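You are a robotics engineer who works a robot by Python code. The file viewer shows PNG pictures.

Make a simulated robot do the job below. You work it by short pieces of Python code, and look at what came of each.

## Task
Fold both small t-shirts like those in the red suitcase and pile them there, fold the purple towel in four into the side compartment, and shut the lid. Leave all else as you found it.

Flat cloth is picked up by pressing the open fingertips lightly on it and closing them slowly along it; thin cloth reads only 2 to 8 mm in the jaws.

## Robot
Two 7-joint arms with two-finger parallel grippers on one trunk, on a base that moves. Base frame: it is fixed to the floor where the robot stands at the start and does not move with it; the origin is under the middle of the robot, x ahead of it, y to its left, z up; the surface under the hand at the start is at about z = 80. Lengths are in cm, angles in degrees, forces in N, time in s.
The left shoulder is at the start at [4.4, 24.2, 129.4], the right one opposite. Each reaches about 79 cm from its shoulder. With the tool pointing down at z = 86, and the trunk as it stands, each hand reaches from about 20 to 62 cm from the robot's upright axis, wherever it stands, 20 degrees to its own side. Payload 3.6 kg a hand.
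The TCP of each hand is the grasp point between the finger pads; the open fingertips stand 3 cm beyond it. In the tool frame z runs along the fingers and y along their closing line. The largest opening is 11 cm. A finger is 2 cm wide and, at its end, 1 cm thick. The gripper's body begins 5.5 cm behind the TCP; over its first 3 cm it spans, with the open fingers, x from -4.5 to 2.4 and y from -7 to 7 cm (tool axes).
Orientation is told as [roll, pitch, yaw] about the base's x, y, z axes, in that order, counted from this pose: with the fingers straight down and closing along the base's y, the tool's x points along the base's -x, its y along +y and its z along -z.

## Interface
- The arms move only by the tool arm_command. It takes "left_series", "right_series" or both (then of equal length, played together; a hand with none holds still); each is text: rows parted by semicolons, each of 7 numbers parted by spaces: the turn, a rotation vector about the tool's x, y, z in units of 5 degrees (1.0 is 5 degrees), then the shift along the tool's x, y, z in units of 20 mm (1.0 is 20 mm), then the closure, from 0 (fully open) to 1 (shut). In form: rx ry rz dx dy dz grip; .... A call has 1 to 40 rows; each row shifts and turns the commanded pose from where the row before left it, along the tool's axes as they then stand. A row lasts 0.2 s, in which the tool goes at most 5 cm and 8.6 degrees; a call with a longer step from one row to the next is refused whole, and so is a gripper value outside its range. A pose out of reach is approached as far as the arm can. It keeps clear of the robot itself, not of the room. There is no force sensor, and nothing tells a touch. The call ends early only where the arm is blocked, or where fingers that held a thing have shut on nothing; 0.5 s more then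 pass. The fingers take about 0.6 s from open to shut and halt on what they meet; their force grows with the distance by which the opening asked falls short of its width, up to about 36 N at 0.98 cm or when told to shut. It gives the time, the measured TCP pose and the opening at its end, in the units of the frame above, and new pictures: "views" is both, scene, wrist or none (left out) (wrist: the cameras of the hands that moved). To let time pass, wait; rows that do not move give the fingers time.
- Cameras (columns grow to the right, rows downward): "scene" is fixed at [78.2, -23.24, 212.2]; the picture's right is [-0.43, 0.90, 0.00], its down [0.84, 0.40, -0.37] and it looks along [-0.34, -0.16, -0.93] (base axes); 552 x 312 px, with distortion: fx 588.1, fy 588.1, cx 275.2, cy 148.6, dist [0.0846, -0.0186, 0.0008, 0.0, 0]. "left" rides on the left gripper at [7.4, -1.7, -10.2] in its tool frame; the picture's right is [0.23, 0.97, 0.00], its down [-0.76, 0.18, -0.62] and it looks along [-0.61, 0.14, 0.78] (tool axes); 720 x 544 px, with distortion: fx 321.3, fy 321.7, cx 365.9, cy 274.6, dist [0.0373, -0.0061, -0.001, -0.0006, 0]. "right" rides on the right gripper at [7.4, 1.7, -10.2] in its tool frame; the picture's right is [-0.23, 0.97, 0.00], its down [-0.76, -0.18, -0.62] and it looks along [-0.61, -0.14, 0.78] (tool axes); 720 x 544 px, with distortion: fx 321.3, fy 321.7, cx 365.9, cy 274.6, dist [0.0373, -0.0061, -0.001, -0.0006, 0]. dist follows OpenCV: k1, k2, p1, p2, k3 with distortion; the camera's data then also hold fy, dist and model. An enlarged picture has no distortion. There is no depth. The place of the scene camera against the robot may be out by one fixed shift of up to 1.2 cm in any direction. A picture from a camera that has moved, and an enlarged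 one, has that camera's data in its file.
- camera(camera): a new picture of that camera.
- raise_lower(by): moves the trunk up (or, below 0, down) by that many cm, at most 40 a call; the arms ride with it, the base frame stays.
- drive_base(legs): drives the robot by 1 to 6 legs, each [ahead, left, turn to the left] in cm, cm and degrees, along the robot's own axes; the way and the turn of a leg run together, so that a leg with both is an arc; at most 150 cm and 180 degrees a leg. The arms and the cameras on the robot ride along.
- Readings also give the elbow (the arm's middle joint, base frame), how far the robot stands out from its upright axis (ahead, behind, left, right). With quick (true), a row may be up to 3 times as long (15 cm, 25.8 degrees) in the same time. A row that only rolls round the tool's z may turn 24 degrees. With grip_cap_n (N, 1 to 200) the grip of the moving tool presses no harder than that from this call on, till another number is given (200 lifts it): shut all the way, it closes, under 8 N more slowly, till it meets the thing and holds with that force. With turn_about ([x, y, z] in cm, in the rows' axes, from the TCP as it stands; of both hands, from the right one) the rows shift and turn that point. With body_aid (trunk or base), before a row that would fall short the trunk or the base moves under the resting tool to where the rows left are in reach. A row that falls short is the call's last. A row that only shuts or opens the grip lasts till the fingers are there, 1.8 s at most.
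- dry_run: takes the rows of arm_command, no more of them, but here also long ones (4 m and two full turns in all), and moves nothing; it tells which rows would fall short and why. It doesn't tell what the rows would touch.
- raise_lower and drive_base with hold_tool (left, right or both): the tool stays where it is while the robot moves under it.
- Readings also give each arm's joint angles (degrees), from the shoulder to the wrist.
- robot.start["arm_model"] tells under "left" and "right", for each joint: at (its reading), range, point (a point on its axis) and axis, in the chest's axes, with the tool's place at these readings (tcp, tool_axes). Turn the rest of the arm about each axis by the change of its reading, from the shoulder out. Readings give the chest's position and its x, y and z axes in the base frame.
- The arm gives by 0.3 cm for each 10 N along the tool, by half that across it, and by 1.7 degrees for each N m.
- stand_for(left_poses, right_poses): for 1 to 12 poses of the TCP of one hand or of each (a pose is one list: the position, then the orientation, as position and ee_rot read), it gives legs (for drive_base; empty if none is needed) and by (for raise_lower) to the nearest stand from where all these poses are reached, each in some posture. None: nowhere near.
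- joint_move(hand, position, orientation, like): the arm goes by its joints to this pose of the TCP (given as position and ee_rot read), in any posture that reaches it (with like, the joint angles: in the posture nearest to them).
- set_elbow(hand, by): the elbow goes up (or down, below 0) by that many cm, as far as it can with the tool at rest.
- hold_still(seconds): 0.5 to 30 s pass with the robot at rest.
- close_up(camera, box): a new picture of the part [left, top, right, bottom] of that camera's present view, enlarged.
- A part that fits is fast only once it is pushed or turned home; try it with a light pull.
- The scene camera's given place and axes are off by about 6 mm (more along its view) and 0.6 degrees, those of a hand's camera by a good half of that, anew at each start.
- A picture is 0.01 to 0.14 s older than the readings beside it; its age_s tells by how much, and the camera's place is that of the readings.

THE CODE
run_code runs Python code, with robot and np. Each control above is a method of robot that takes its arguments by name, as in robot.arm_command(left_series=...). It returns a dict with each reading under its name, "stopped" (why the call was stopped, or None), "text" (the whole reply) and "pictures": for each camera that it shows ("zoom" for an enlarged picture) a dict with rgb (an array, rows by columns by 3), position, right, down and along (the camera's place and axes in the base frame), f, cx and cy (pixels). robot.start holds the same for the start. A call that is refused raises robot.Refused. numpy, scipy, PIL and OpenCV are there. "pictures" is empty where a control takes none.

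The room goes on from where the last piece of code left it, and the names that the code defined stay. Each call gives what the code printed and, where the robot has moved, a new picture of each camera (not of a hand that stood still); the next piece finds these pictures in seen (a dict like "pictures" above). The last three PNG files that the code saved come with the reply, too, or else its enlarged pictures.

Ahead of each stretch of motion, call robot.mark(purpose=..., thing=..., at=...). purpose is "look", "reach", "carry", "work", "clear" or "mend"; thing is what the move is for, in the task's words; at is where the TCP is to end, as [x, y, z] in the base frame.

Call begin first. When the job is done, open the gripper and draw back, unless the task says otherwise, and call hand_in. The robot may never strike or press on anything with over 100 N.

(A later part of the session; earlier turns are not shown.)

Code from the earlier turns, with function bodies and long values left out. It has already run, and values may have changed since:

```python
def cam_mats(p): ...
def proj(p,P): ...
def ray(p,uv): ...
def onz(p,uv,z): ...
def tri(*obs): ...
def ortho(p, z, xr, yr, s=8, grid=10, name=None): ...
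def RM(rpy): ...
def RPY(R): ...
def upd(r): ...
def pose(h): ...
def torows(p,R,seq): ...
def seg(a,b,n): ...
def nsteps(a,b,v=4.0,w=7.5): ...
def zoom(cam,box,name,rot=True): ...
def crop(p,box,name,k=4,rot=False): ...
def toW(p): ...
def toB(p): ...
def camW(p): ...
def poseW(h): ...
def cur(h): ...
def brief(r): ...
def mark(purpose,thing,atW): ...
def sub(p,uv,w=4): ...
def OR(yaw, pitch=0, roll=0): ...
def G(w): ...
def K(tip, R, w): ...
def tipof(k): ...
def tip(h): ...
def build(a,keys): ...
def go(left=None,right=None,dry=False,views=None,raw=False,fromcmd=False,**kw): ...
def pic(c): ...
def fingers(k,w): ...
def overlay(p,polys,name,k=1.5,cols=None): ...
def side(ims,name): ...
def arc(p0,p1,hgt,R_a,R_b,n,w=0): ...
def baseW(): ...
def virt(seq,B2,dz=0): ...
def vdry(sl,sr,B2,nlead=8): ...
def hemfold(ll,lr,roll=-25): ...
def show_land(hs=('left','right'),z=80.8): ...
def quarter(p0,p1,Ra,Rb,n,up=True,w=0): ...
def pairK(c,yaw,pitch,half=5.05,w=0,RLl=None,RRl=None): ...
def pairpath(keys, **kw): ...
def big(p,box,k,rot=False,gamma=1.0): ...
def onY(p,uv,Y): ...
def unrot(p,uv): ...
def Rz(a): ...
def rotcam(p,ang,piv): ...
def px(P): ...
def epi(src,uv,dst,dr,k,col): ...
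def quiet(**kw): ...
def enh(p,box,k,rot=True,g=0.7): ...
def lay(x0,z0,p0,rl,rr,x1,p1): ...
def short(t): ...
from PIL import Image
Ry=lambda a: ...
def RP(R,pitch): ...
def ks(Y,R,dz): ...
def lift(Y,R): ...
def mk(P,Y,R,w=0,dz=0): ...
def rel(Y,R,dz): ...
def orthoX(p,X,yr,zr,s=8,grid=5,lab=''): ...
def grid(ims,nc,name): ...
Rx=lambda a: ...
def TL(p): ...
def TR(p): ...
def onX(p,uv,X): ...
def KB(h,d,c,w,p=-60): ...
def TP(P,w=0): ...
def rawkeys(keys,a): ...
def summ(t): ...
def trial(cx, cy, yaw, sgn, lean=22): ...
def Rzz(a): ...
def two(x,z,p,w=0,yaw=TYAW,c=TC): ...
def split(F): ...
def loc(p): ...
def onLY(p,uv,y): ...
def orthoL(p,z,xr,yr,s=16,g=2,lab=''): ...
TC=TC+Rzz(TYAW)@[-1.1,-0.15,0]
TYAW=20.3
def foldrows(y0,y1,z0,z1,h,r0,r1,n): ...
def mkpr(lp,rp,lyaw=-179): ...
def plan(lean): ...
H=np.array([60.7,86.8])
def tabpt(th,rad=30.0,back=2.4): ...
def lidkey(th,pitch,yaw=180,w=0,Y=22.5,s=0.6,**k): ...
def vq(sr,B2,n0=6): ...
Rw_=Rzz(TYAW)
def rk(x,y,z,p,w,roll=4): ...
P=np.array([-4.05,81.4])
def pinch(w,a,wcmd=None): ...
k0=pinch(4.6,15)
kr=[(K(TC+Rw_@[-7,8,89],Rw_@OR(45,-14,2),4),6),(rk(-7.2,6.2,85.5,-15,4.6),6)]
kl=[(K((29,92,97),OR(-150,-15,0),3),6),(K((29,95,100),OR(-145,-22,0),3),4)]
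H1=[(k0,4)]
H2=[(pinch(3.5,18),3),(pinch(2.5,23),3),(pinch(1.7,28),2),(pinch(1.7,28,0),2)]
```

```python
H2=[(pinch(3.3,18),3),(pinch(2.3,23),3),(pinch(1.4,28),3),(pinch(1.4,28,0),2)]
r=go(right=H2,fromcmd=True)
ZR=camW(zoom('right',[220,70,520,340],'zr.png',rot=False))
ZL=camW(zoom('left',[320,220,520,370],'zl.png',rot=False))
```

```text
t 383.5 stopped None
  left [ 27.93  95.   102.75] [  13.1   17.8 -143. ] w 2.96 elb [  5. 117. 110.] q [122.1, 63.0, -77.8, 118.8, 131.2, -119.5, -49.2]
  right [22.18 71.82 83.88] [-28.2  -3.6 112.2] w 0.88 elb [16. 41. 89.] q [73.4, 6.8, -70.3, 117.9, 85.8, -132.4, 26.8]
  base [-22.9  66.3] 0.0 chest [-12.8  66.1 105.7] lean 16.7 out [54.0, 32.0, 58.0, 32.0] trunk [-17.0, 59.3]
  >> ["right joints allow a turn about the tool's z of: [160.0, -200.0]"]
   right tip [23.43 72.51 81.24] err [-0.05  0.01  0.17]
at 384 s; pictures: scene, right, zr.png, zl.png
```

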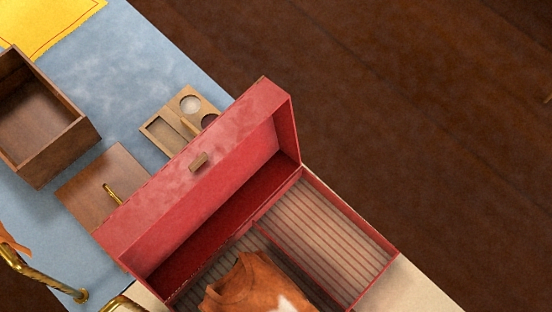

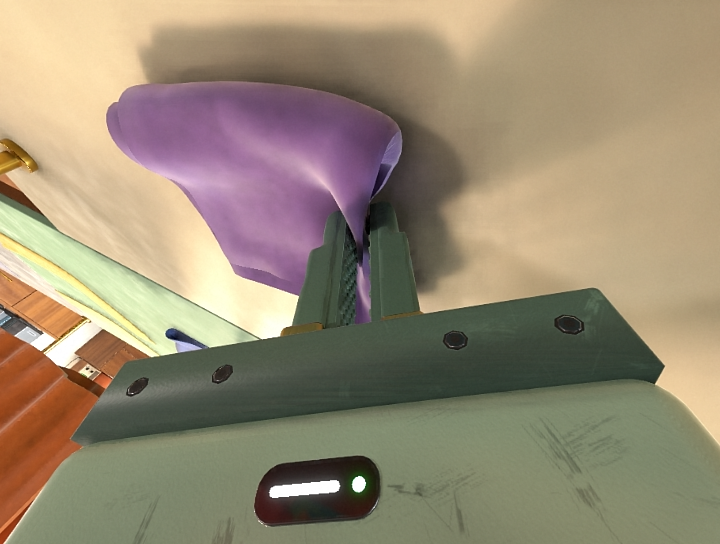

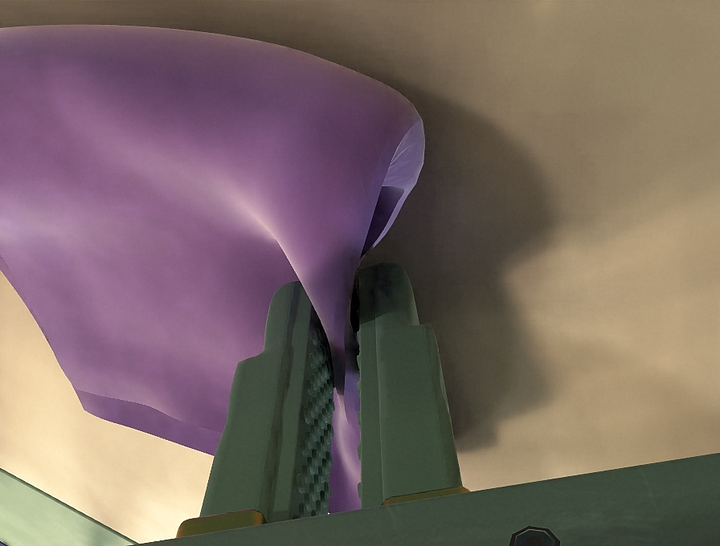

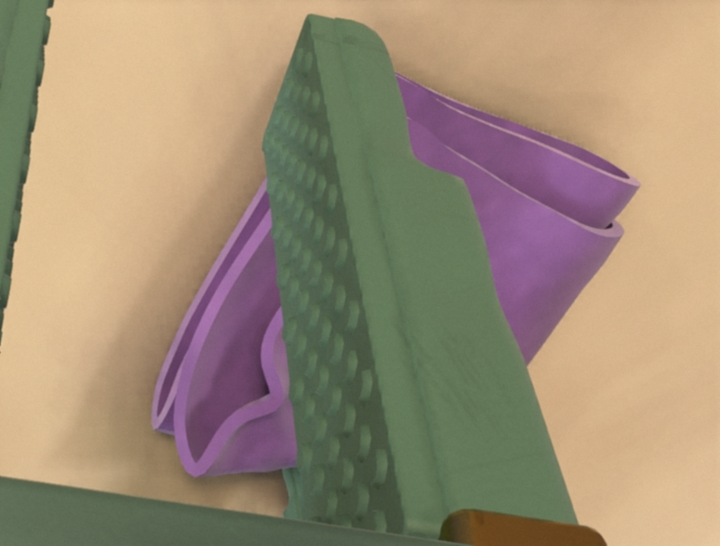

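```python
mark('carry','purple towel',(43.5,10.3,83))
kr=[(rk(-4.5,6.2,84.5,-30,0),3),(rk(-2,6.2,91,-33,0),4),(rk(0,5,97,-35,0),3)]
r=go(right=kr,fromcmd=True)
Lx=pic('left');Image.fromarray(Lx['rgb']).save('l.png')
```

```text
t 386.1 stopped None
  left [ 27.97  94.99 102.73] [  13.    17.8 -143. ] w 2.96 elb [  5. 117. 110.] q [122.0, 63.0, -77.8, 118.8, 131.1, -119.4, -49.2]
  right [26.68 72.19 99.42] [-35.1  -3.3 112.5] w 0.85 elb [ 20.  43. 100.] q [94.7, 3.9, -60.1, 111.4, 105.3, -138.6, 30.1]
  base [-22.9  66.3] 0.0 chest [-12.8  66.1 105.8] lean 16.7 out [54.0, 32.0, 58.0, 31.0] trunk [-17.0, 59.3]
  >> ["right joints allow a turn about the tool's z of: [150.0, -210.0]"]
   right tip [28.22 72.98 96.97] err [-0.05 -0.01 -0.03]
at 386 s; pictures: scene, right, l.png
```

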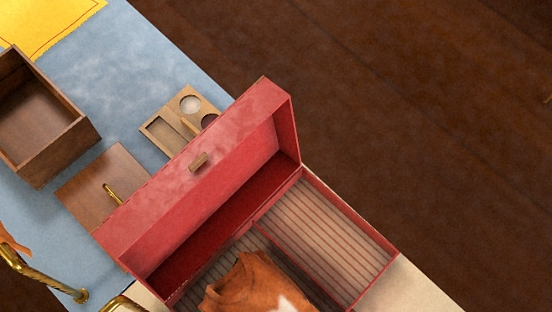

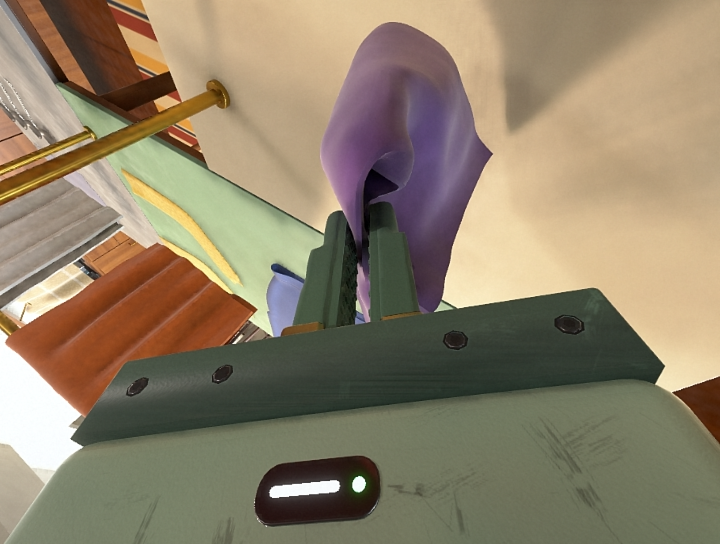

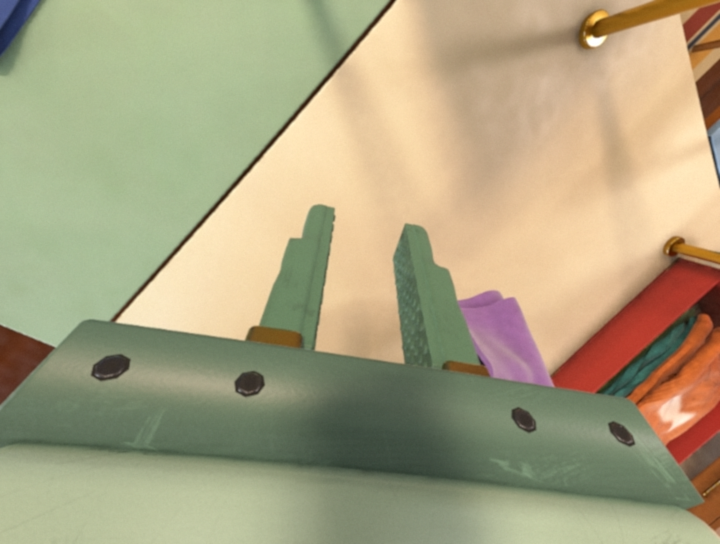

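```python
kr=[(K((29,62,103),Rzz(12)@Ry(-36)@OR(90,0,2),0),4),(K((30.5,33,105),Rzz(-8)@Ry(-38)@OR(90,0,0),0),9)]
t=summ(quiet(right=kr));print(t)
if 'every' in t:
    r=go(right=kr)
    b=baseW();print(b)
    # arc leg: way and turn run together
    d=np.array([-23.5,41.0])-b[:2];hm=np.radians(b[2]+4)
    print('chord in mid-heading axes',d@[np.cos(hm),np.sin(hm)],d@[-np.sin(hm),np.cos(hm)])
```

```text
every row is in reach
t 390.3 stopped None
  left [ 27.96  94.99 102.74] [  13.1   17.8 -143. ] w 2.96 elb [  5. 117. 110.] q [122.3, 63.0, -77.8, 118.8, 131.4, -119.6, -49.1]
  right [ 28.58  33.21 107.4 ] [-38.3   0.1  82.1] w 0.83 elb [  5.  15. 105.] q [99.6, 64.4, -43.6, 124.3, 125.7, -137.0, 18.0]
  base [-22.9  66.3] 0.1 chest [-12.7  66.1 105.6] lean 16.8 out [54.0, 32.0, 58.0, 59.0] trunk [-17.0, 59.3]
  >> ["right joints allow a turn about the tool's z of: [160.0, -200.0]"]
   right tip [ 30.42  32.95 105.05] err [-0.08 -0.05  0.05]
[-22.91  66.29   0.1 ]
chord in mid-heading axes -2.3983689747637906 -25.187029742106954
at 390 s; pictures: scene, right
```

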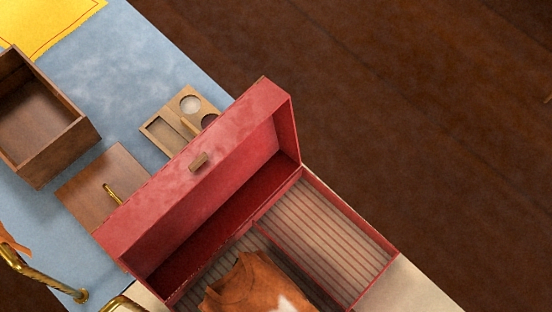

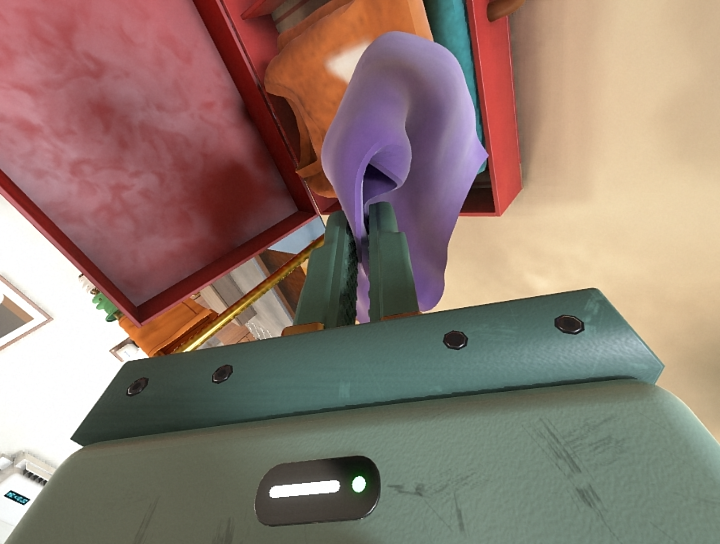

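```python
r=upd(robot.drive_base(legs=[[-2.4,-24.8,8]]));brief(r)
print(baseW(),tip('left'),tip('right'))
Rn=pic('right');Ln=pic('left')
```

```text
t 393.3 stopped None
  left [ 23.03  76.62 102.73] [  13.1   17.8 -135.3] w 2.96 elb [ -3.  95. 110.] q [122.3, 62.9, -77.8, 118.8, 131.4, -119.6, -49.1]
  right [ 31.91  15.49 107.37] [-38.3   0.1  89.6] w 0.83 elb [ 11.  -6. 105.] q [99.7, 64.3, -43.8, 124.3, 125.6, -137.0, 18.4]
  base [-23.7  40.9] 8.0 chest [-13.4  42.5 105.6] lean 16.8 out [54.0, 31.0, 58.0, 59.0] trunk [-17.0, 59.3]
[-23.66  40.95   8.  ] [24.14 76.76 99.95] [ 33.77  15.47 105.02]
at 393 s; pictures: scene, right, left
```

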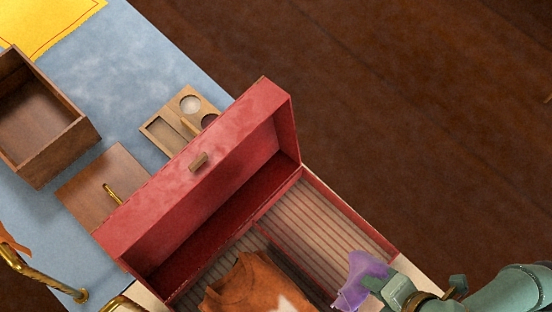

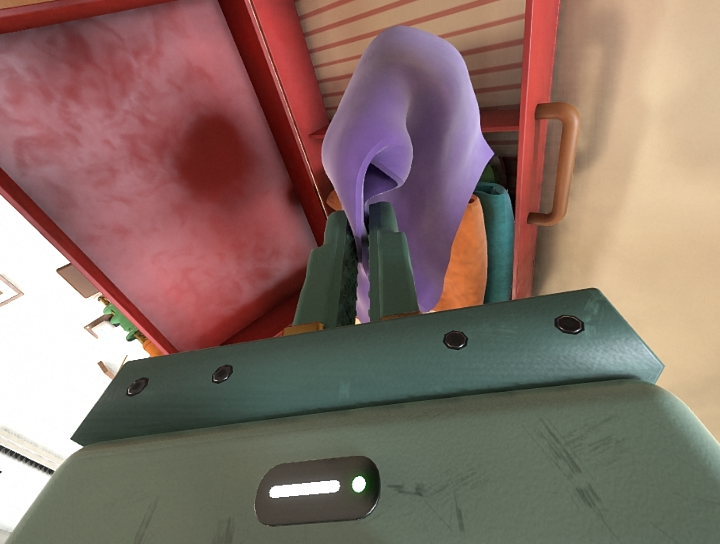

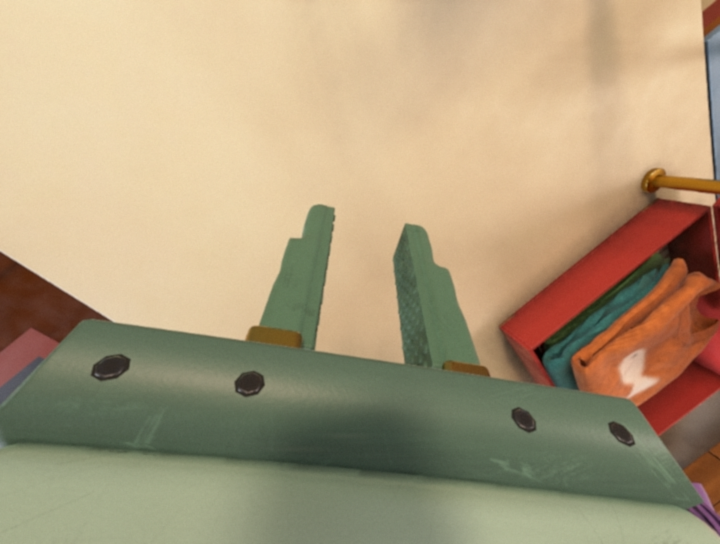

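```python
RT1=Rn; ZT1=camW(zoom('right',[20,220,160,330],'zt1.png',rot=False))
kr=[(K((44,11,103),OR(90,-40),0),4),(K((54,10.3,99),OR(90,-42),0),5)]
print(summ(quiet(right=kr)))
r=go(right=kr)
RT2=pic('right')
ZC=camW(zoom('scene',[225,155,395,290],'zc.png',rot=False))
ortho(ZC,87,(38,66),(-2,24),22,2,'o.png')
```

```text
every row is in reach
t 397.3 stopped None
  left [ 23.04  76.58 102.75] [  13.    17.8 -135.3] w 2.96 elb [ -3.  95. 110.] q [122.2, 63.0, -77.8, 118.8, 131.3, -119.5, -49.2]
  right [ 52.03  10.17 101.24] [-42.   -0.1  90.1] w 0.83 elb [17.  2. 99.] q [84.5, 43.3, -29.7, 81.3, 79.0, -109.5, -34.0]
  base [-23.7  41. ] 7.9 chest [-13.4  42.5 105.7] lean 16.7 out [74.0, 31.0, 58.0, 52.0] trunk [-17.0, 59.3]
  >> ["right joints allow a turn about the tool's z of: [300.0, -140.0]"]
   right tip [54.04 10.18 99.01] err [ 0.04 -0.12  0.01]
at 397 s; pictures: scene, right, zt1.png, zc.png, o.png
```

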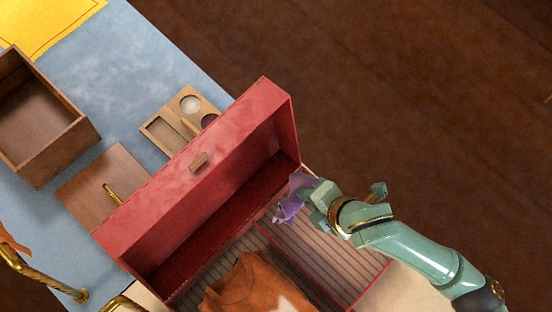

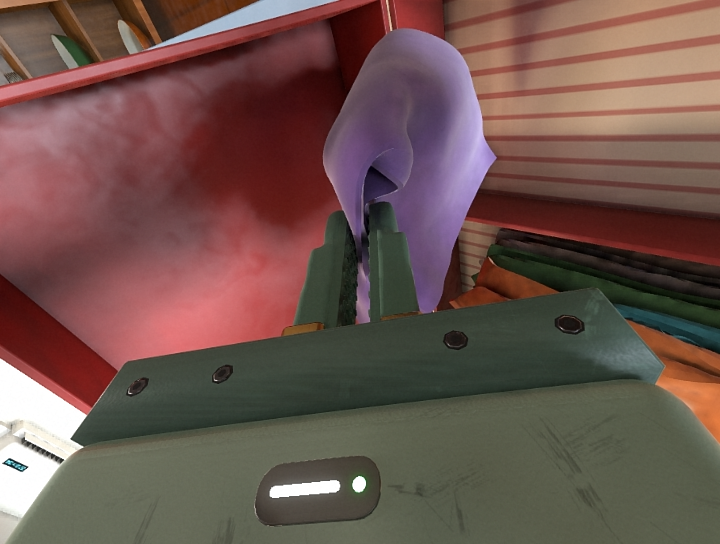

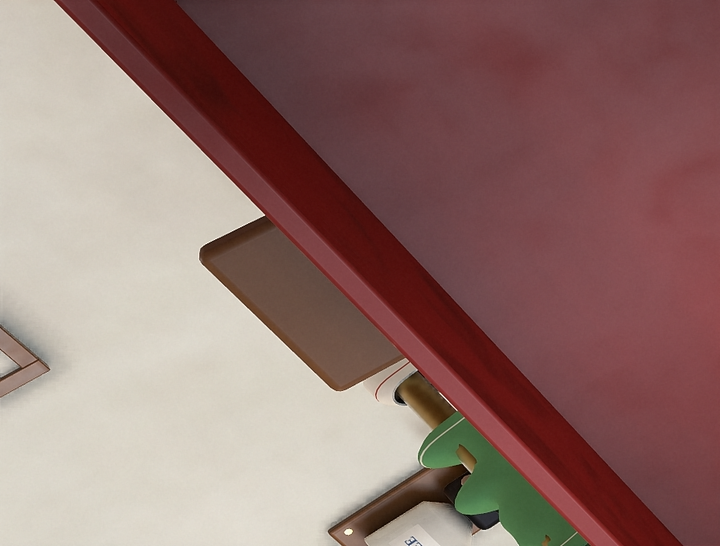

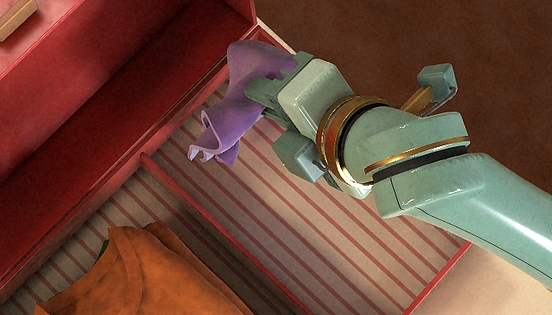

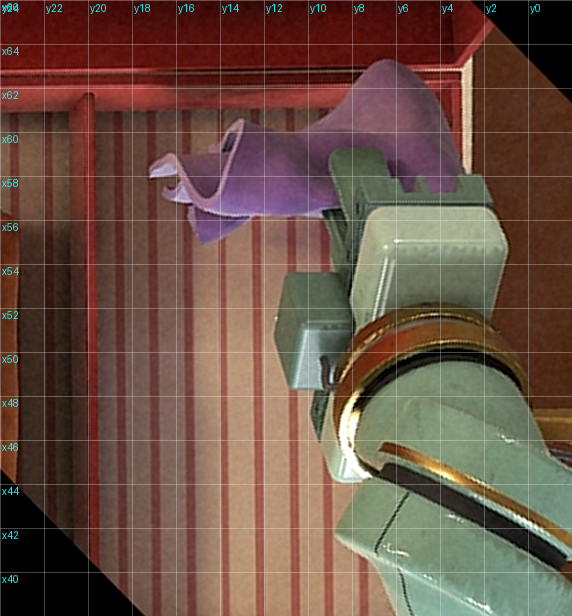

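```python
def ck(x,z,p,w=0,Y=10.5): return K((x,Y,z),OR(90,p),w)
kr=[(ck(51,96,-52),3),(ck(48.7,92.6,-58),3),(ck(45,89.6,-52),4),(ck(41.6,86.2,-41),4),(ck(39.7,83.2,-29),4)]
krel=[(ck(39.6,83.4,-29,2.4),3),(ck(38.6,85.5,-24,2.6),2),(ck(38,92,-28,3),3),(ck(39,100,-35,4),3)]
t=summ(quiet(right=kr+krel));print(t)
if 'every' in t:
    mark('carry','purple towel',(39.7,10.5,83.2))
    r=go(right=kr)
    ZC=camW(zoom('scene',[245,160,405,300],'zc.png',rot=False))
```

```text
every row is in reach
t 403.1 stopped None
  left [ 23.02  76.58 102.76] [  13.    17.8 -135.3] w 2.96 elb [ -3.  95. 110.] q [122.3, 63.0, -77.8, 118.8, 131.3, -119.6, -49.1]
  right [38.26 10.53 85.92] [-29.   -0.1  90.1] w 0.8 elb [ 7. -6. 94.] q [53.7, 62.1, -28.2, 112.6, 87.5, -105.3, -16.4]
  base [-23.7  41. ] 7.9 chest [-13.4  42.5 105.6] lean 16.8 out [60.0, 31.0, 58.0, 59.0] trunk [-17.0, 59.3]
  >> ["right joints allow a turn about the tool's z of: [190.0, -150.0]"]
   right tip [39.72 10.53 83.3 ] err [0.02 0.03 0.1 ]
at 403 s; pictures: scene, right, zc.png
```

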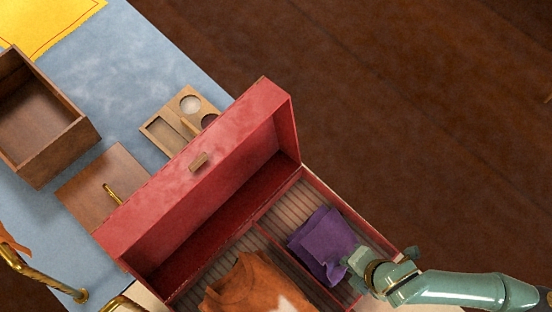

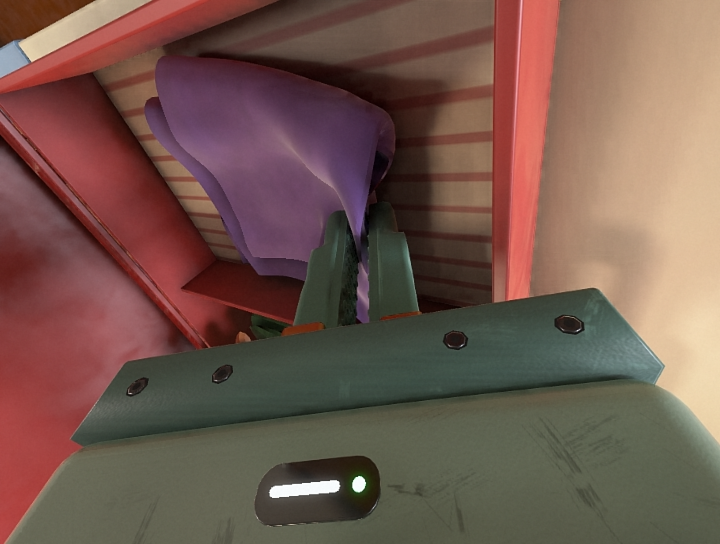

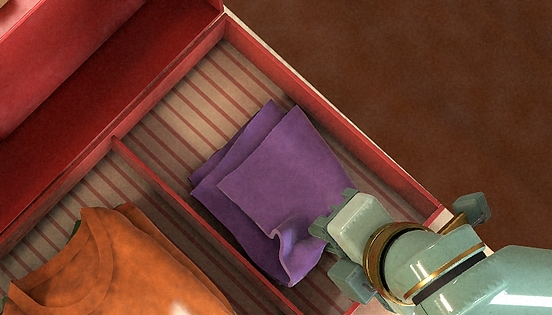

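```python
krel=[(ck(39.6,83.3,-29,2.4),3),(ck(38.5,85.0,-25,2.6),3),(ck(37.5,91,-27,3),3),(ck(39,99,-35,4),3)]
mark('clear','purple towel',(39,10.5,99))
r=go(right=krel)
RT3=pic('right')
ZC=camW(zoom('scene',[245,160,405,300],'zc.png',rot=False))
ZR=camW(zoom('right',[220,0,520,230],'zr.png',rot=False))
```

```text
t 406.2 stopped None
  left [ 23.02  76.58 102.77] [  13.1   17.8 -135.3] w 2.96 elb [ -3.  95. 110.] q [122.6, 62.9, -77.8, 118.8, 131.6, -119.8, -49.0]
  right [ 37.22  10.59 101.38] [-35.1   0.   89.7] w 4.02 elb [ 10.  -6. 100.] q [78.5, 63.9, -30.2, 114.7, 109.6, -127.0, -3.1]
  base [-23.7  41. ] 7.9 chest [-13.4  42.5 105.5] lean 16.8 out [60.0, 31.0, 58.0, 59.0] trunk [-17.0, 59.3]
  >> ["right joints allow a turn about the tool's z of: [180.0, -180.0]"]
   right tip [38.95 10.58 98.93] err [-0.05  0.08 -0.07]
at 406 s; pictures: scene, right, zc.png, zr.png
```

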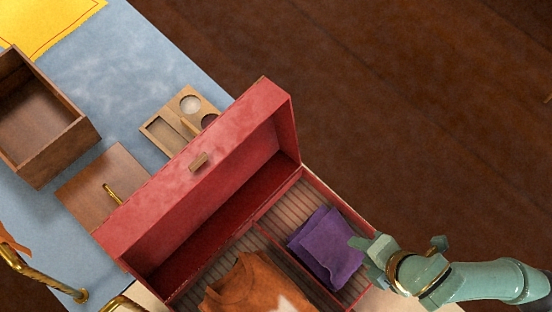

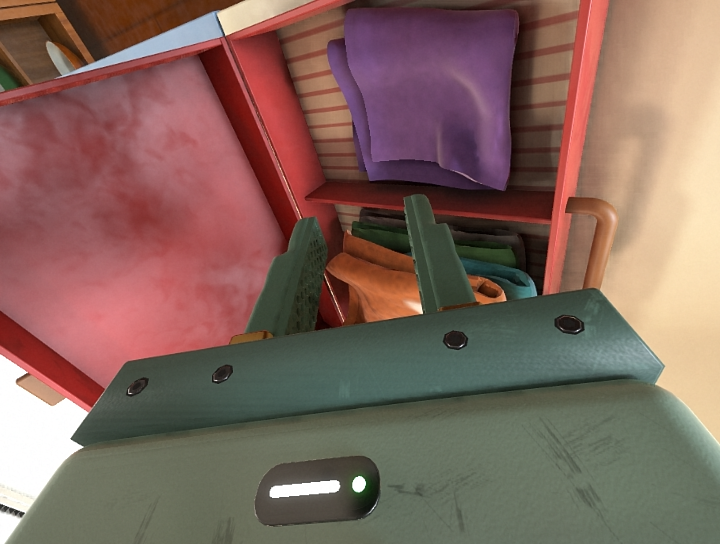

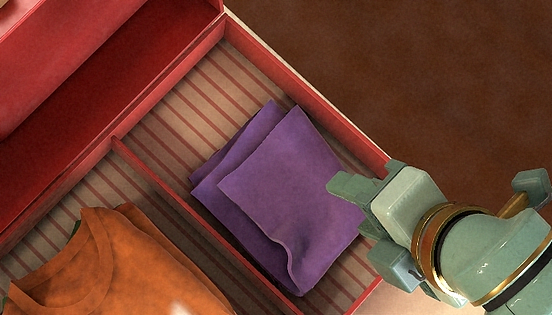

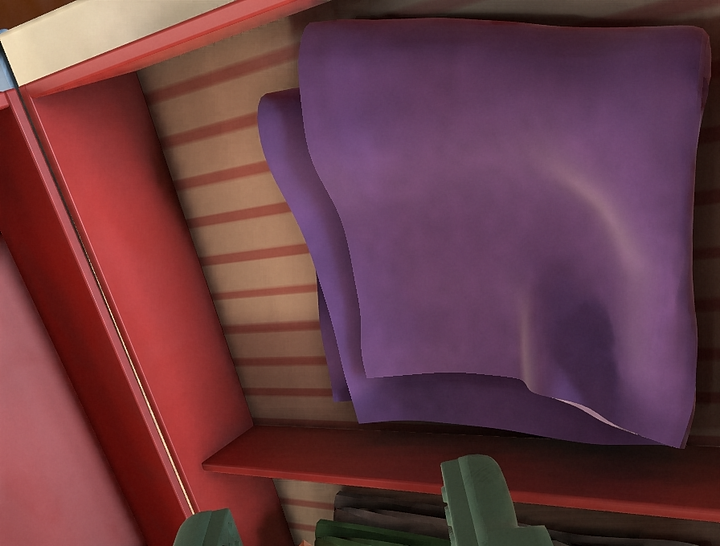

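```python
side([ortho(ZC,82.3,(32,60),(0,23),22,2),ortho(RT3,82.3,(30,58),(-1,22),22,2)],'o.png')
ZT3=camW(zoom('right',[0,340,130,440],'zt3.png',rot=False))
for n,p,uvs in(('ZT1',ZT1,[(199,255),(340,391),(268,216),(408,358)]),):
    for uv,y in zip(uvs,(20.8,24.8,20.8,24.8)): print(n,onY(p,uv,y).round(1))
print(ZT1['position'],ZT3['position'])
```

```text
ZT1 [ 67.9  20.8 115.3]
ZT1 [ 68.2  24.8 115.3]
ZT1 [ 68.   20.8 114. ]
ZT1 [ 67.8  24.8 114. ]
[ 24.09   8.22 114.29] [ 29.84   3.31 108.72]
at 406 s; pictures: o.png, zt3.png
```

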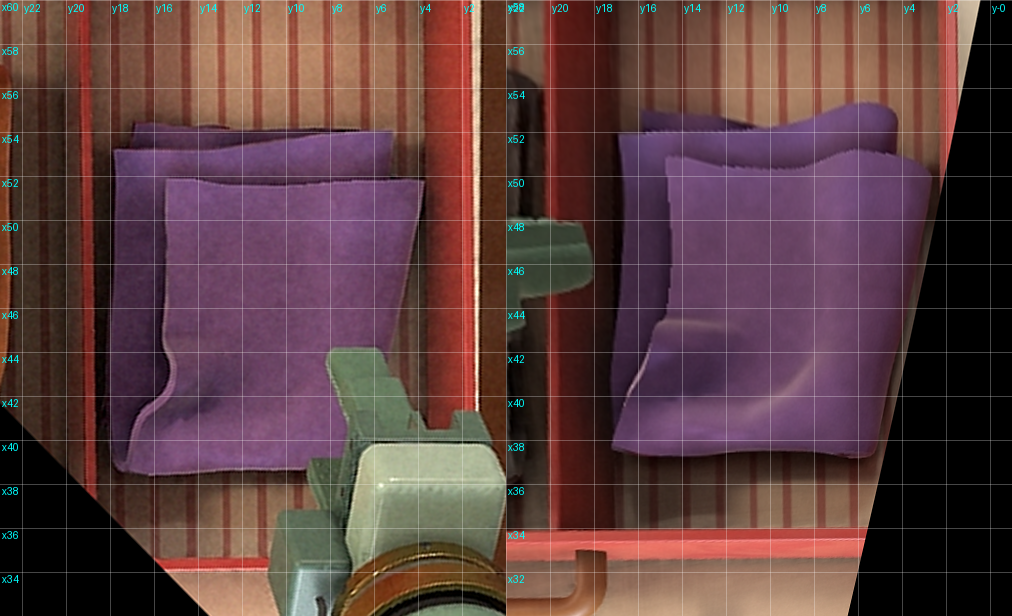

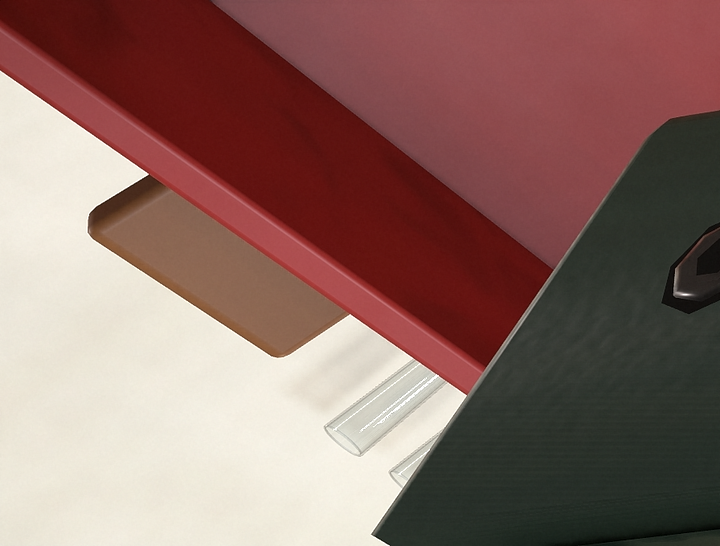

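```python
kr=[(K((46,15,109),OR(125,-50),5.5),6),(K((54,20.5,116),OR(160,-63),7),5),(K((60,22.7,118.2),OR(180,-70),7),4)]
arcK=[(lidkey(th,p,rad=29.0),1) for th,p in [(101,-70),(85,-65),(70,-60),(55,-53),(40,-45),(25,-38),(10,-33),(0,-30)]]
t=summ(quiet(raw=True,right=rawkeys(kr+arcK,cur('right'))));print(t)
if 'every' in t:
    mark('reach','suitcase lid',(69,22.7,114.6))
    r=go(right=kr)
    RT4=pic('right')
```

```text
every row is in reach
t 409.8 stopped None
  left [ 23.03  76.53 102.76] [  13.    17.8 -135.4] w 2.96 elb [ -3.  95. 110.] q [122.1, 63.0, -77.8, 118.8, 131.2, -119.5, -49.2]
  right [ 57.19  22.68 119.2 ] [   0.8   69.9 -179.1] w 7.02 elb [ 22.  10. 106.] q [104.8, 27.8, -41.2, 72.3, 54.2, -89.9, -123.4]
  base [-23.7  41. ] 7.9 chest [-13.4  42.4 105.7] lean 16.7 out [81.0, 31.0, 57.0, 45.0] trunk [-17.0, 59.3]
  >> ["right joints allow a turn about the tool's z of: [350.0, -50.0]"]
   right tip [ 60.01  22.68 118.17] err [ 0.01 -0.02 -0.03]
at 410 s; pictures: scene, right
```

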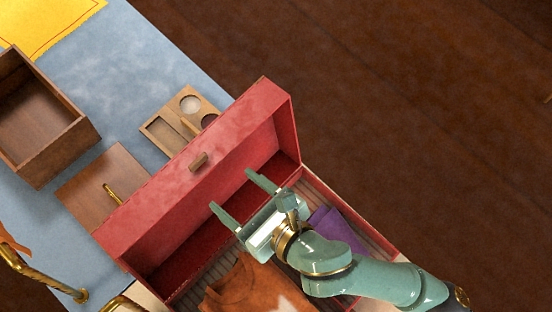

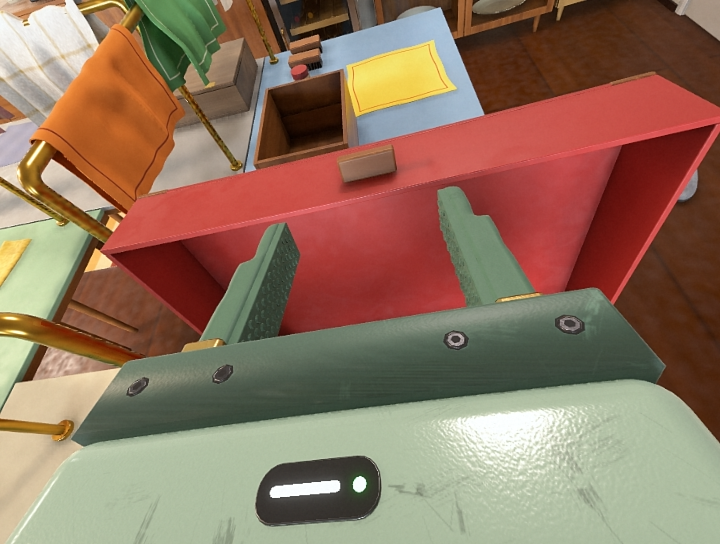

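```python
ZT4=camW(zoom('right',[310,120,430,210],'zt4.png',rot=False))
print(RT4['position'])
Image.fromarray(RT3['rgb']).crop((150,0,400,250)).resize((750,750),Image.LANCZOS).save('h3.png')
Image.fromarray(RT1['rgb']).save('h1.png')
```

```text
[ 50.08  21.07 129.64]
at 410 s; pictures: zt4.png, h3.png, h1.png
```

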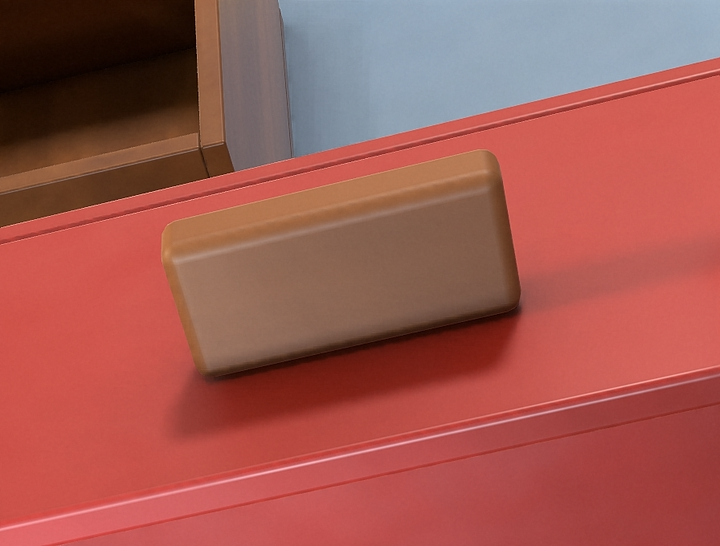

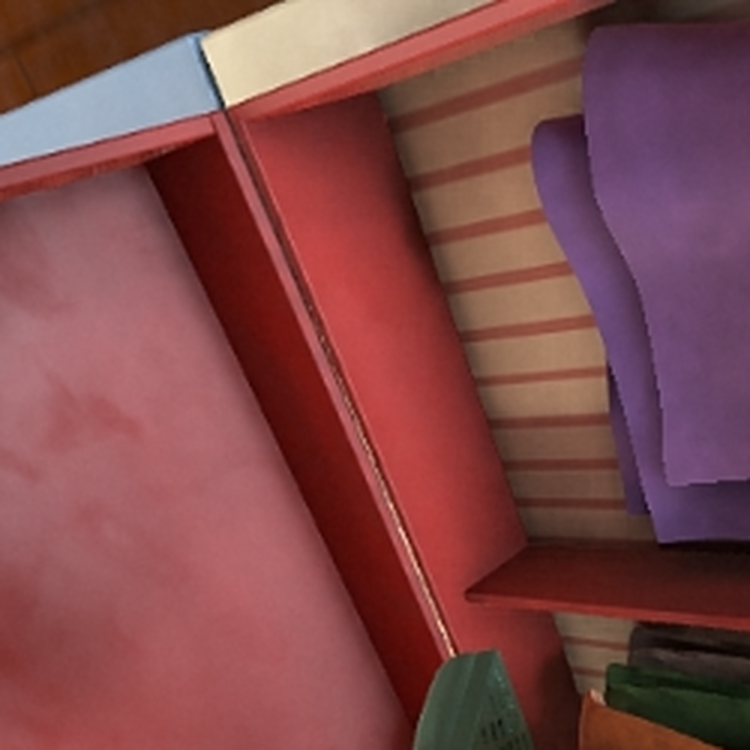

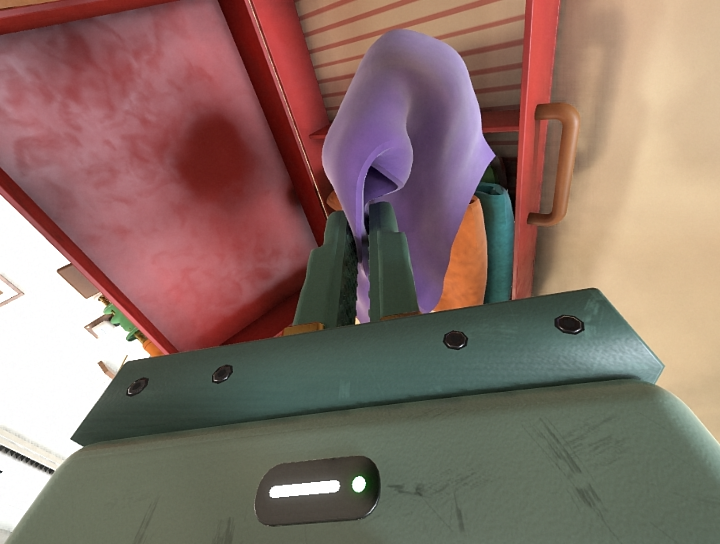

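```python
a,e=tri((ZT4,(496,178)),(ZT1,(203,262)),(ZT3,(94,238)));print('top front right',a.round(2),e)
b,e=tri((ZT4,(170,260)),(ZT1,(340,391)),(ZT3,(281,357)));print('top front left',b.round(2),e)
print('base',onY(ZT4,(518,305),a[1]).round(2),onY(ZT4,(205,375),b[1]).round(2))
def xzfit(obs):
    A=np.zeros((2,2));bb=np.zeros(2);L=[]
    for p,uv in obs:
        c,v=ray(p,uv);v=v[0][[0,2]];v/=np.linalg.norm(v);c=c[[0,2]];M=np.eye(2)-np.outer(v,v);A+=M;bb+=M@c;L.append((M,c))
    X=np.linalg.solve(A,bb);return X.round(2),[round(float(np.linalg.norm(M@(X-c))),2) for M,c in L]
print('tab top front',xzfit([(ZT4,(330,218)),(ZT1,(270,326)),(ZT3,(187,298))]))
print('rim outer',xzfit([(ZT4,(360,443)),(ZT1,(338,287)),(ZT3,(250,245))]))
print('hinge',xzfit([(RT1,(270,50)),(RT1,(300,128)),(RT3,(250,100)),(RT3,(296.7,211.7)),(RT2,(388,15))]))
print('hinge on z86.8',[onz(p,uv,86.8).round(1) for p,uv in [(RT1,(270,50)),(RT1,(300,128)),(RT3,(250,100)),(RT3,(296.7,211.7)),(RT2,(388,15))]])
c,v=ray(ZT4,(360,341));print('base ray',[ (c+v[0]*((x-c[0])/v[0][0])).round(2) for x in (67.4,67.8,68.2)])
ZS=camW(zoom('scene',[170,135,300,235],'zs.png',rot=False))
f=fingers(cur('right'),7.02);overlay(ZS,[*f],'ov.png',k=1.5)
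```

```text
top front right [ 68.3   20.97 115.34] [0.12, 0.1, 0.05]
top front left [ 68.29  24.72 115.29] [0.07, 0.1, 0.04]
base [ 58.52  20.97 122.19] [ 68.33  24.72 113.52]
tab top front (array([ 68.37, 115.32]), [0.0, 0.02, 0.02])
rim outer (array([ 66.2 , 113.96]), [0.0, 0.01, 0.01])
hinge (array([61.55, 85.66]), [0.17, 0.52, 0.32, 0.27, 0.11])
hinge on z86.8 [array([59.8,  8.7, 86.8]), array([59.2, 16.8, 86.8]), array([60.5,  6.9, 86.8]), array([60.4, 19.2, 86.8]), array([60.8,  3.3, 86.8])]
base ray [array([ 67.4 ,  22.7 , 114.34]), array([ 67.8 ,  22.73, 113.99]), array([ 68.2 ,  22.77, 113.63])]
at 410 s; pictures: zs.png, ov.png
```

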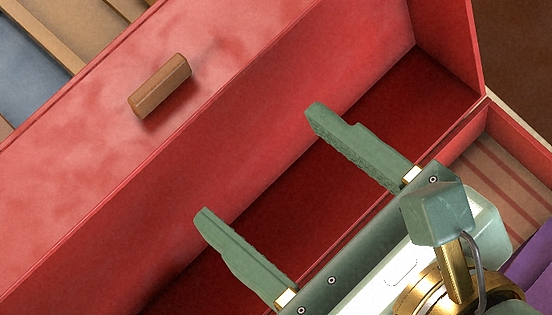

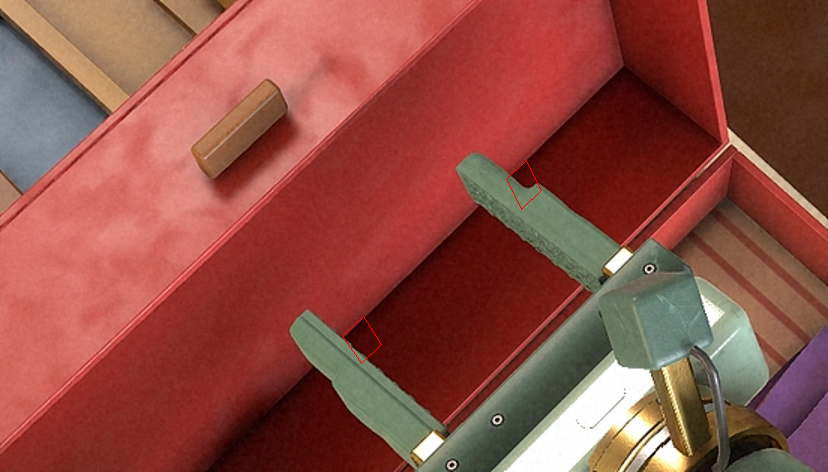

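```python
print('front outer',[onz(p,uv,86.7).round(2) for p,uv in [(RT1,(533,5)),(RT1,(521,295)),(RT3,(590,5)),(RT3,(551,290))]])
P0=np.array([68.71,114.92])
def pk(q,pitch,w,s=0.7,Y=22.85):
    R=OR(180,pitch);return K(np.array([q[0],Y,q[1]])+s*R[:,2],R,w)
kr=[(pk(P0,-70,5.6,s=-2.0),3),(pk(P0,-70,5.6),3)]
r=go(right=kr)
ZT5=camW(zoom('right',[260,130,470,330],'zt5.png',rot=False))
ZS=camW(zoom('scene',[160,135,250,186],'zs.png',rot=False))
```

```text
front outer [array([32.67, 10.28, 86.7 ]), array([31.85, 35.21, 86.7 ]), array([32.91,  5.48, 86.7 ]), array([32.56, 23.3 , 86.7 ])]
t 411.5 stopped None
  left [ 23.02  76.55 102.75] [  13.    17.8 -135.3] w 2.96 elb [ -3.  95. 110.] q [122.1, 63.0, -77.8, 118.8, 131.2, -119.5, -49.2]
  right [ 66.57  22.88 115.71] [ -0.4  70.  179.8] w 5.62 elb [ 23.  17. 111.] q [113.6, 14.2, -45.9, 29.5, 46.1, -57.7, -145.2]
  base [-23.7  41. ] 7.9 chest [-13.4  42.5 105.7] lean 16.7 out [90.0, 31.0, 58.0, 37.0] trunk [-17.0, 59.3]
  >> ["right joints allow a turn about the tool's z of: [340.0, -30.0]"]
   right tip [ 69.39  22.89 114.68] err [0.02 0.04 0.  ]
at 411 s; pictures: scene, right, zt5.png, zs.png
```

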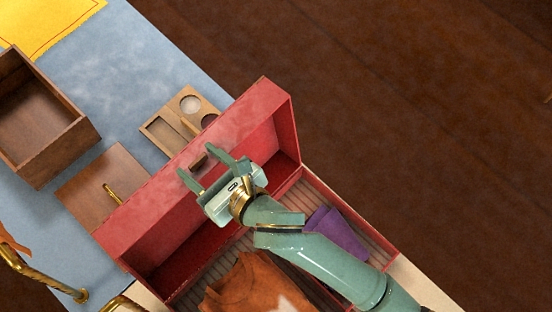

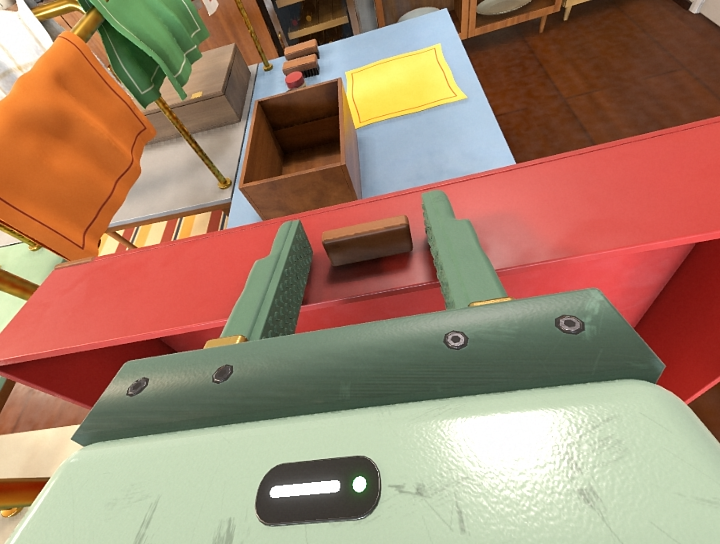

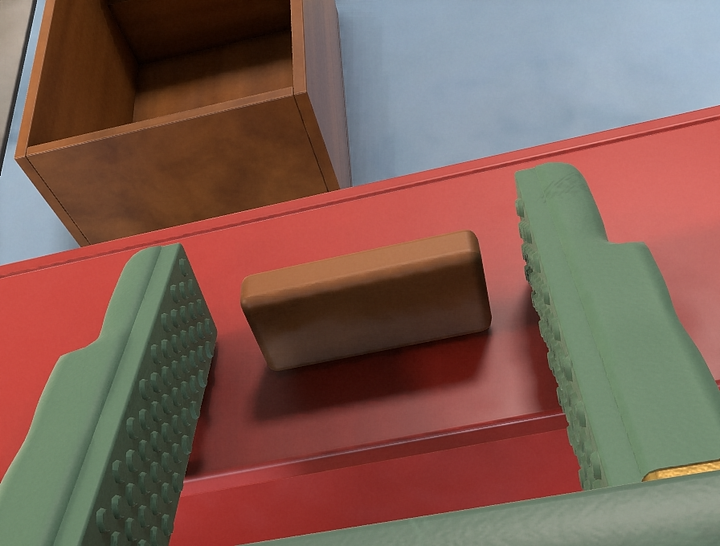

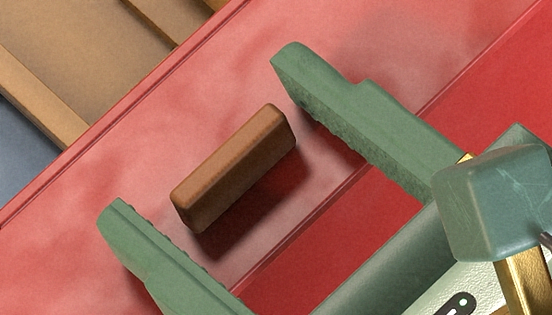

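```python
print(xzfit([(ZT5,(360,282)),(ZT1,(270,326)),(ZT3,(187,298))]), xzfit([(ZT5,(360,282)),(ZT4,(330,218))]))
a=onX(ZT5,(243,305),68.35);b=onX(ZT5,(481,262),68.35);print(a.round(2),b.round(2),np.linalg.norm(a-b))
a=onX(ZT5,(270,370),68.05);b=onX(ZT5,(492,328),68.05);print(a.round(2),b.round(2),np.linalg.norm(a-b))
# finger corners as seen, on the planes of the pads
for uv,y in (((181,243),22.89+2.81),((218,333),22.89+2.81),((516,172),22.89-2.81),((527,280),22.89-2.81)): print(onY(ZT5,uv,y).round(2))
f=fingers(cur('right'),5.62);overlay(ZT5,[*f,np.array([[68.35,20.9,115.32],[68.35,24.8,115.32],[68.03,24.8,113.6],[68.03,20.9,113.6],[68.35,20.9,115.32]])],'ov.png',k=1.4,cols=[(255,255,0)]*3)
```

```text
(array([ 68.33, 115.32]), [0.0, 0.02, 0.02]) (array([ 68.25, 115.41]), [0.0, 0.0])
[ 68.35  24.88 115.3 ] [ 68.35  21.02 115.19] 3.866242696331107
[ 68.05  24.91 113.79] [ 68.05  21.02 113.79] 3.8911104158269505
[ 69.32  25.7  115.97]
[ 68.71  25.7  114.25]
[ 71.08  20.08 114.15]
[ 70.99  20.08 111.06]
at 411 s; pictures: ov.png
```

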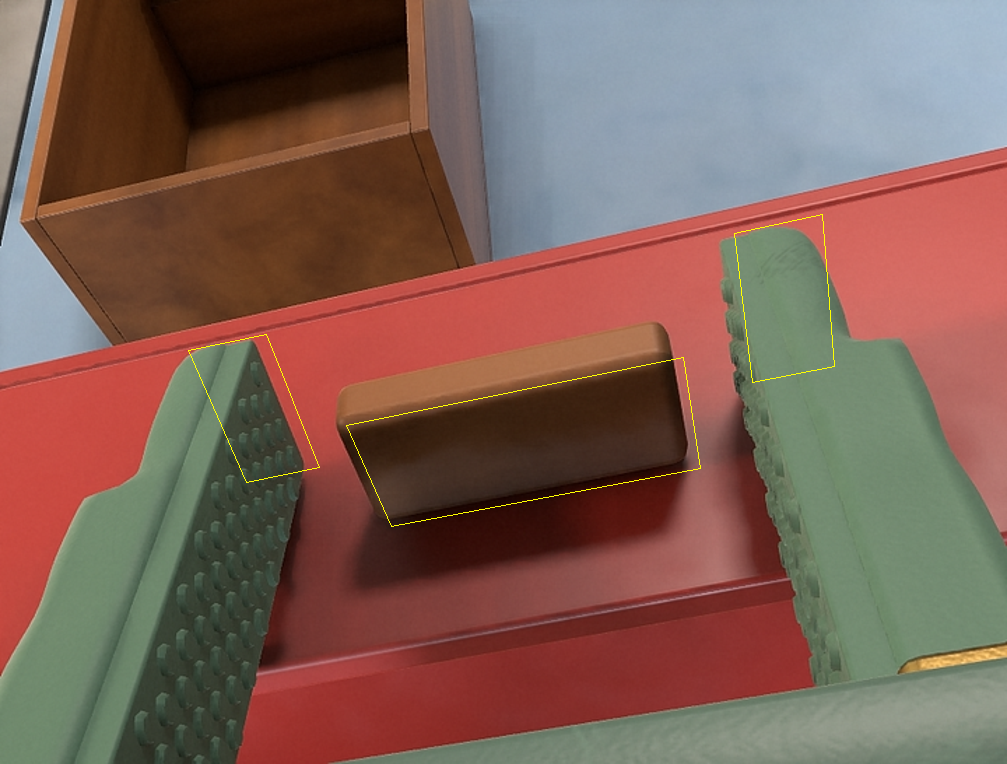

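```python
H=np.array([60.6,86.7]);P1=np.array([30.95,89.07])
def pol(P): d=P-H;return np.degrees(np.arctan2(d[1],-d[0])),np.linalg.norm(d)
A0,R0_=pol(P0);A1,R1_=pol(P1);print(A0,R0_,A1,R1_)
def lk(t,w=0,dr=0):  # t: 0 open .. 1 shut
    a=np.radians(A0+(A1-A0)*t);rr=R0_+(R1_-R0_)*t+dr
    return pk(H+rr*np.array([-np.cos(a),np.sin(a)]),-70+35*t,w)
ts1=[.01,.03,.06,.10,.15,.20,.25,.30,.35,.40,.45,.49,.52]
ts2=[.55,.60,.65,.70,.75,.80,.85,.88,.90]
ts3=[.92,.94,.96,.975,.99,1.0]
t=summ(quiet(right=[(lk(x),1) for x in ts1+ts2+ts3]));print(t)
if 'every' in t:
    r=go(right=[(pk(P0,-70,4.0),2),(pk(P0,-70,0),1),(pk(P0,-70,0),2)],grip_cap_n=12)
    w=r['right_grip_width']
    if 3.4<w<4.2:
        mark('work','suitcase lid',tipof(lk(1)))
        r=go(right=[(lk(x),1) for x in ts1],fromcmd=True)
        ZT6=camW(zoom('right',[260,110,470,330],'zt6.png',rot=False))
```

```text
106.03384833458038 29.362229138810285 4.570081008729427 29.744569252218128
every row is in reach
t 413.4 stopped None
  left [ 23.02  76.52 102.76] [  13.    17.8 -135.4] w 2.96 elb [ -3.  95. 110.] q [122.1, 63.0, -77.8, 118.8, 131.2, -119.5, -49.2]
  right [ 66.54  22.81 115.69] [  0.   69.8 179.7] w 4.0 elb [ 23.  18. 111.] q [113.8, 13.9, -46.0, 29.1, 45.7, -58.0, -144.8]
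  base [-23.7  41. ] 7.9 chest [-13.4  42.4 105.7] lean 16.7 out [90.0, 31.0, 57.0, 37.0] trunk [-17.0, 59.3]
  >> ["right joints allow a turn about the tool's z of: [340.0, -30.0]"]
   right tip [ 69.35  22.8  114.65] err [-0.01 -0.05 -0.03]
t 416.4 stopped None
  left [ 23.05  76.53 102.75] [  13.    17.8 -135.3] w 2.96 elb [ -3.  95. 110.] q [122.1, 63.0, -77.8, 118.8, 131.2, -119.5, -49.2]
  right [ 41.21  22.93 111.69] [ -0.5  52.1 179.4] w 4.0 elb [ 19.   3. 103.] q [97.3, 41.0, -40.0, 110.3, 97.8, -137.5, -79.3]
  base [-23.7  41. ] 7.9 chest [-13.4  42.4 105.7] lean 16.7 out [65.0, 31.0, 57.0, 51.0] trunk [-17.0, 59.3]
  >> ["right joints allow a turn about the tool's z of: [250.0, -100.0]"]
   right tip [ 43.58  22.93 109.85] err [ 0.1   0.08 -0.11]
at 416 s; pictures: scene, right, zt6.png
```

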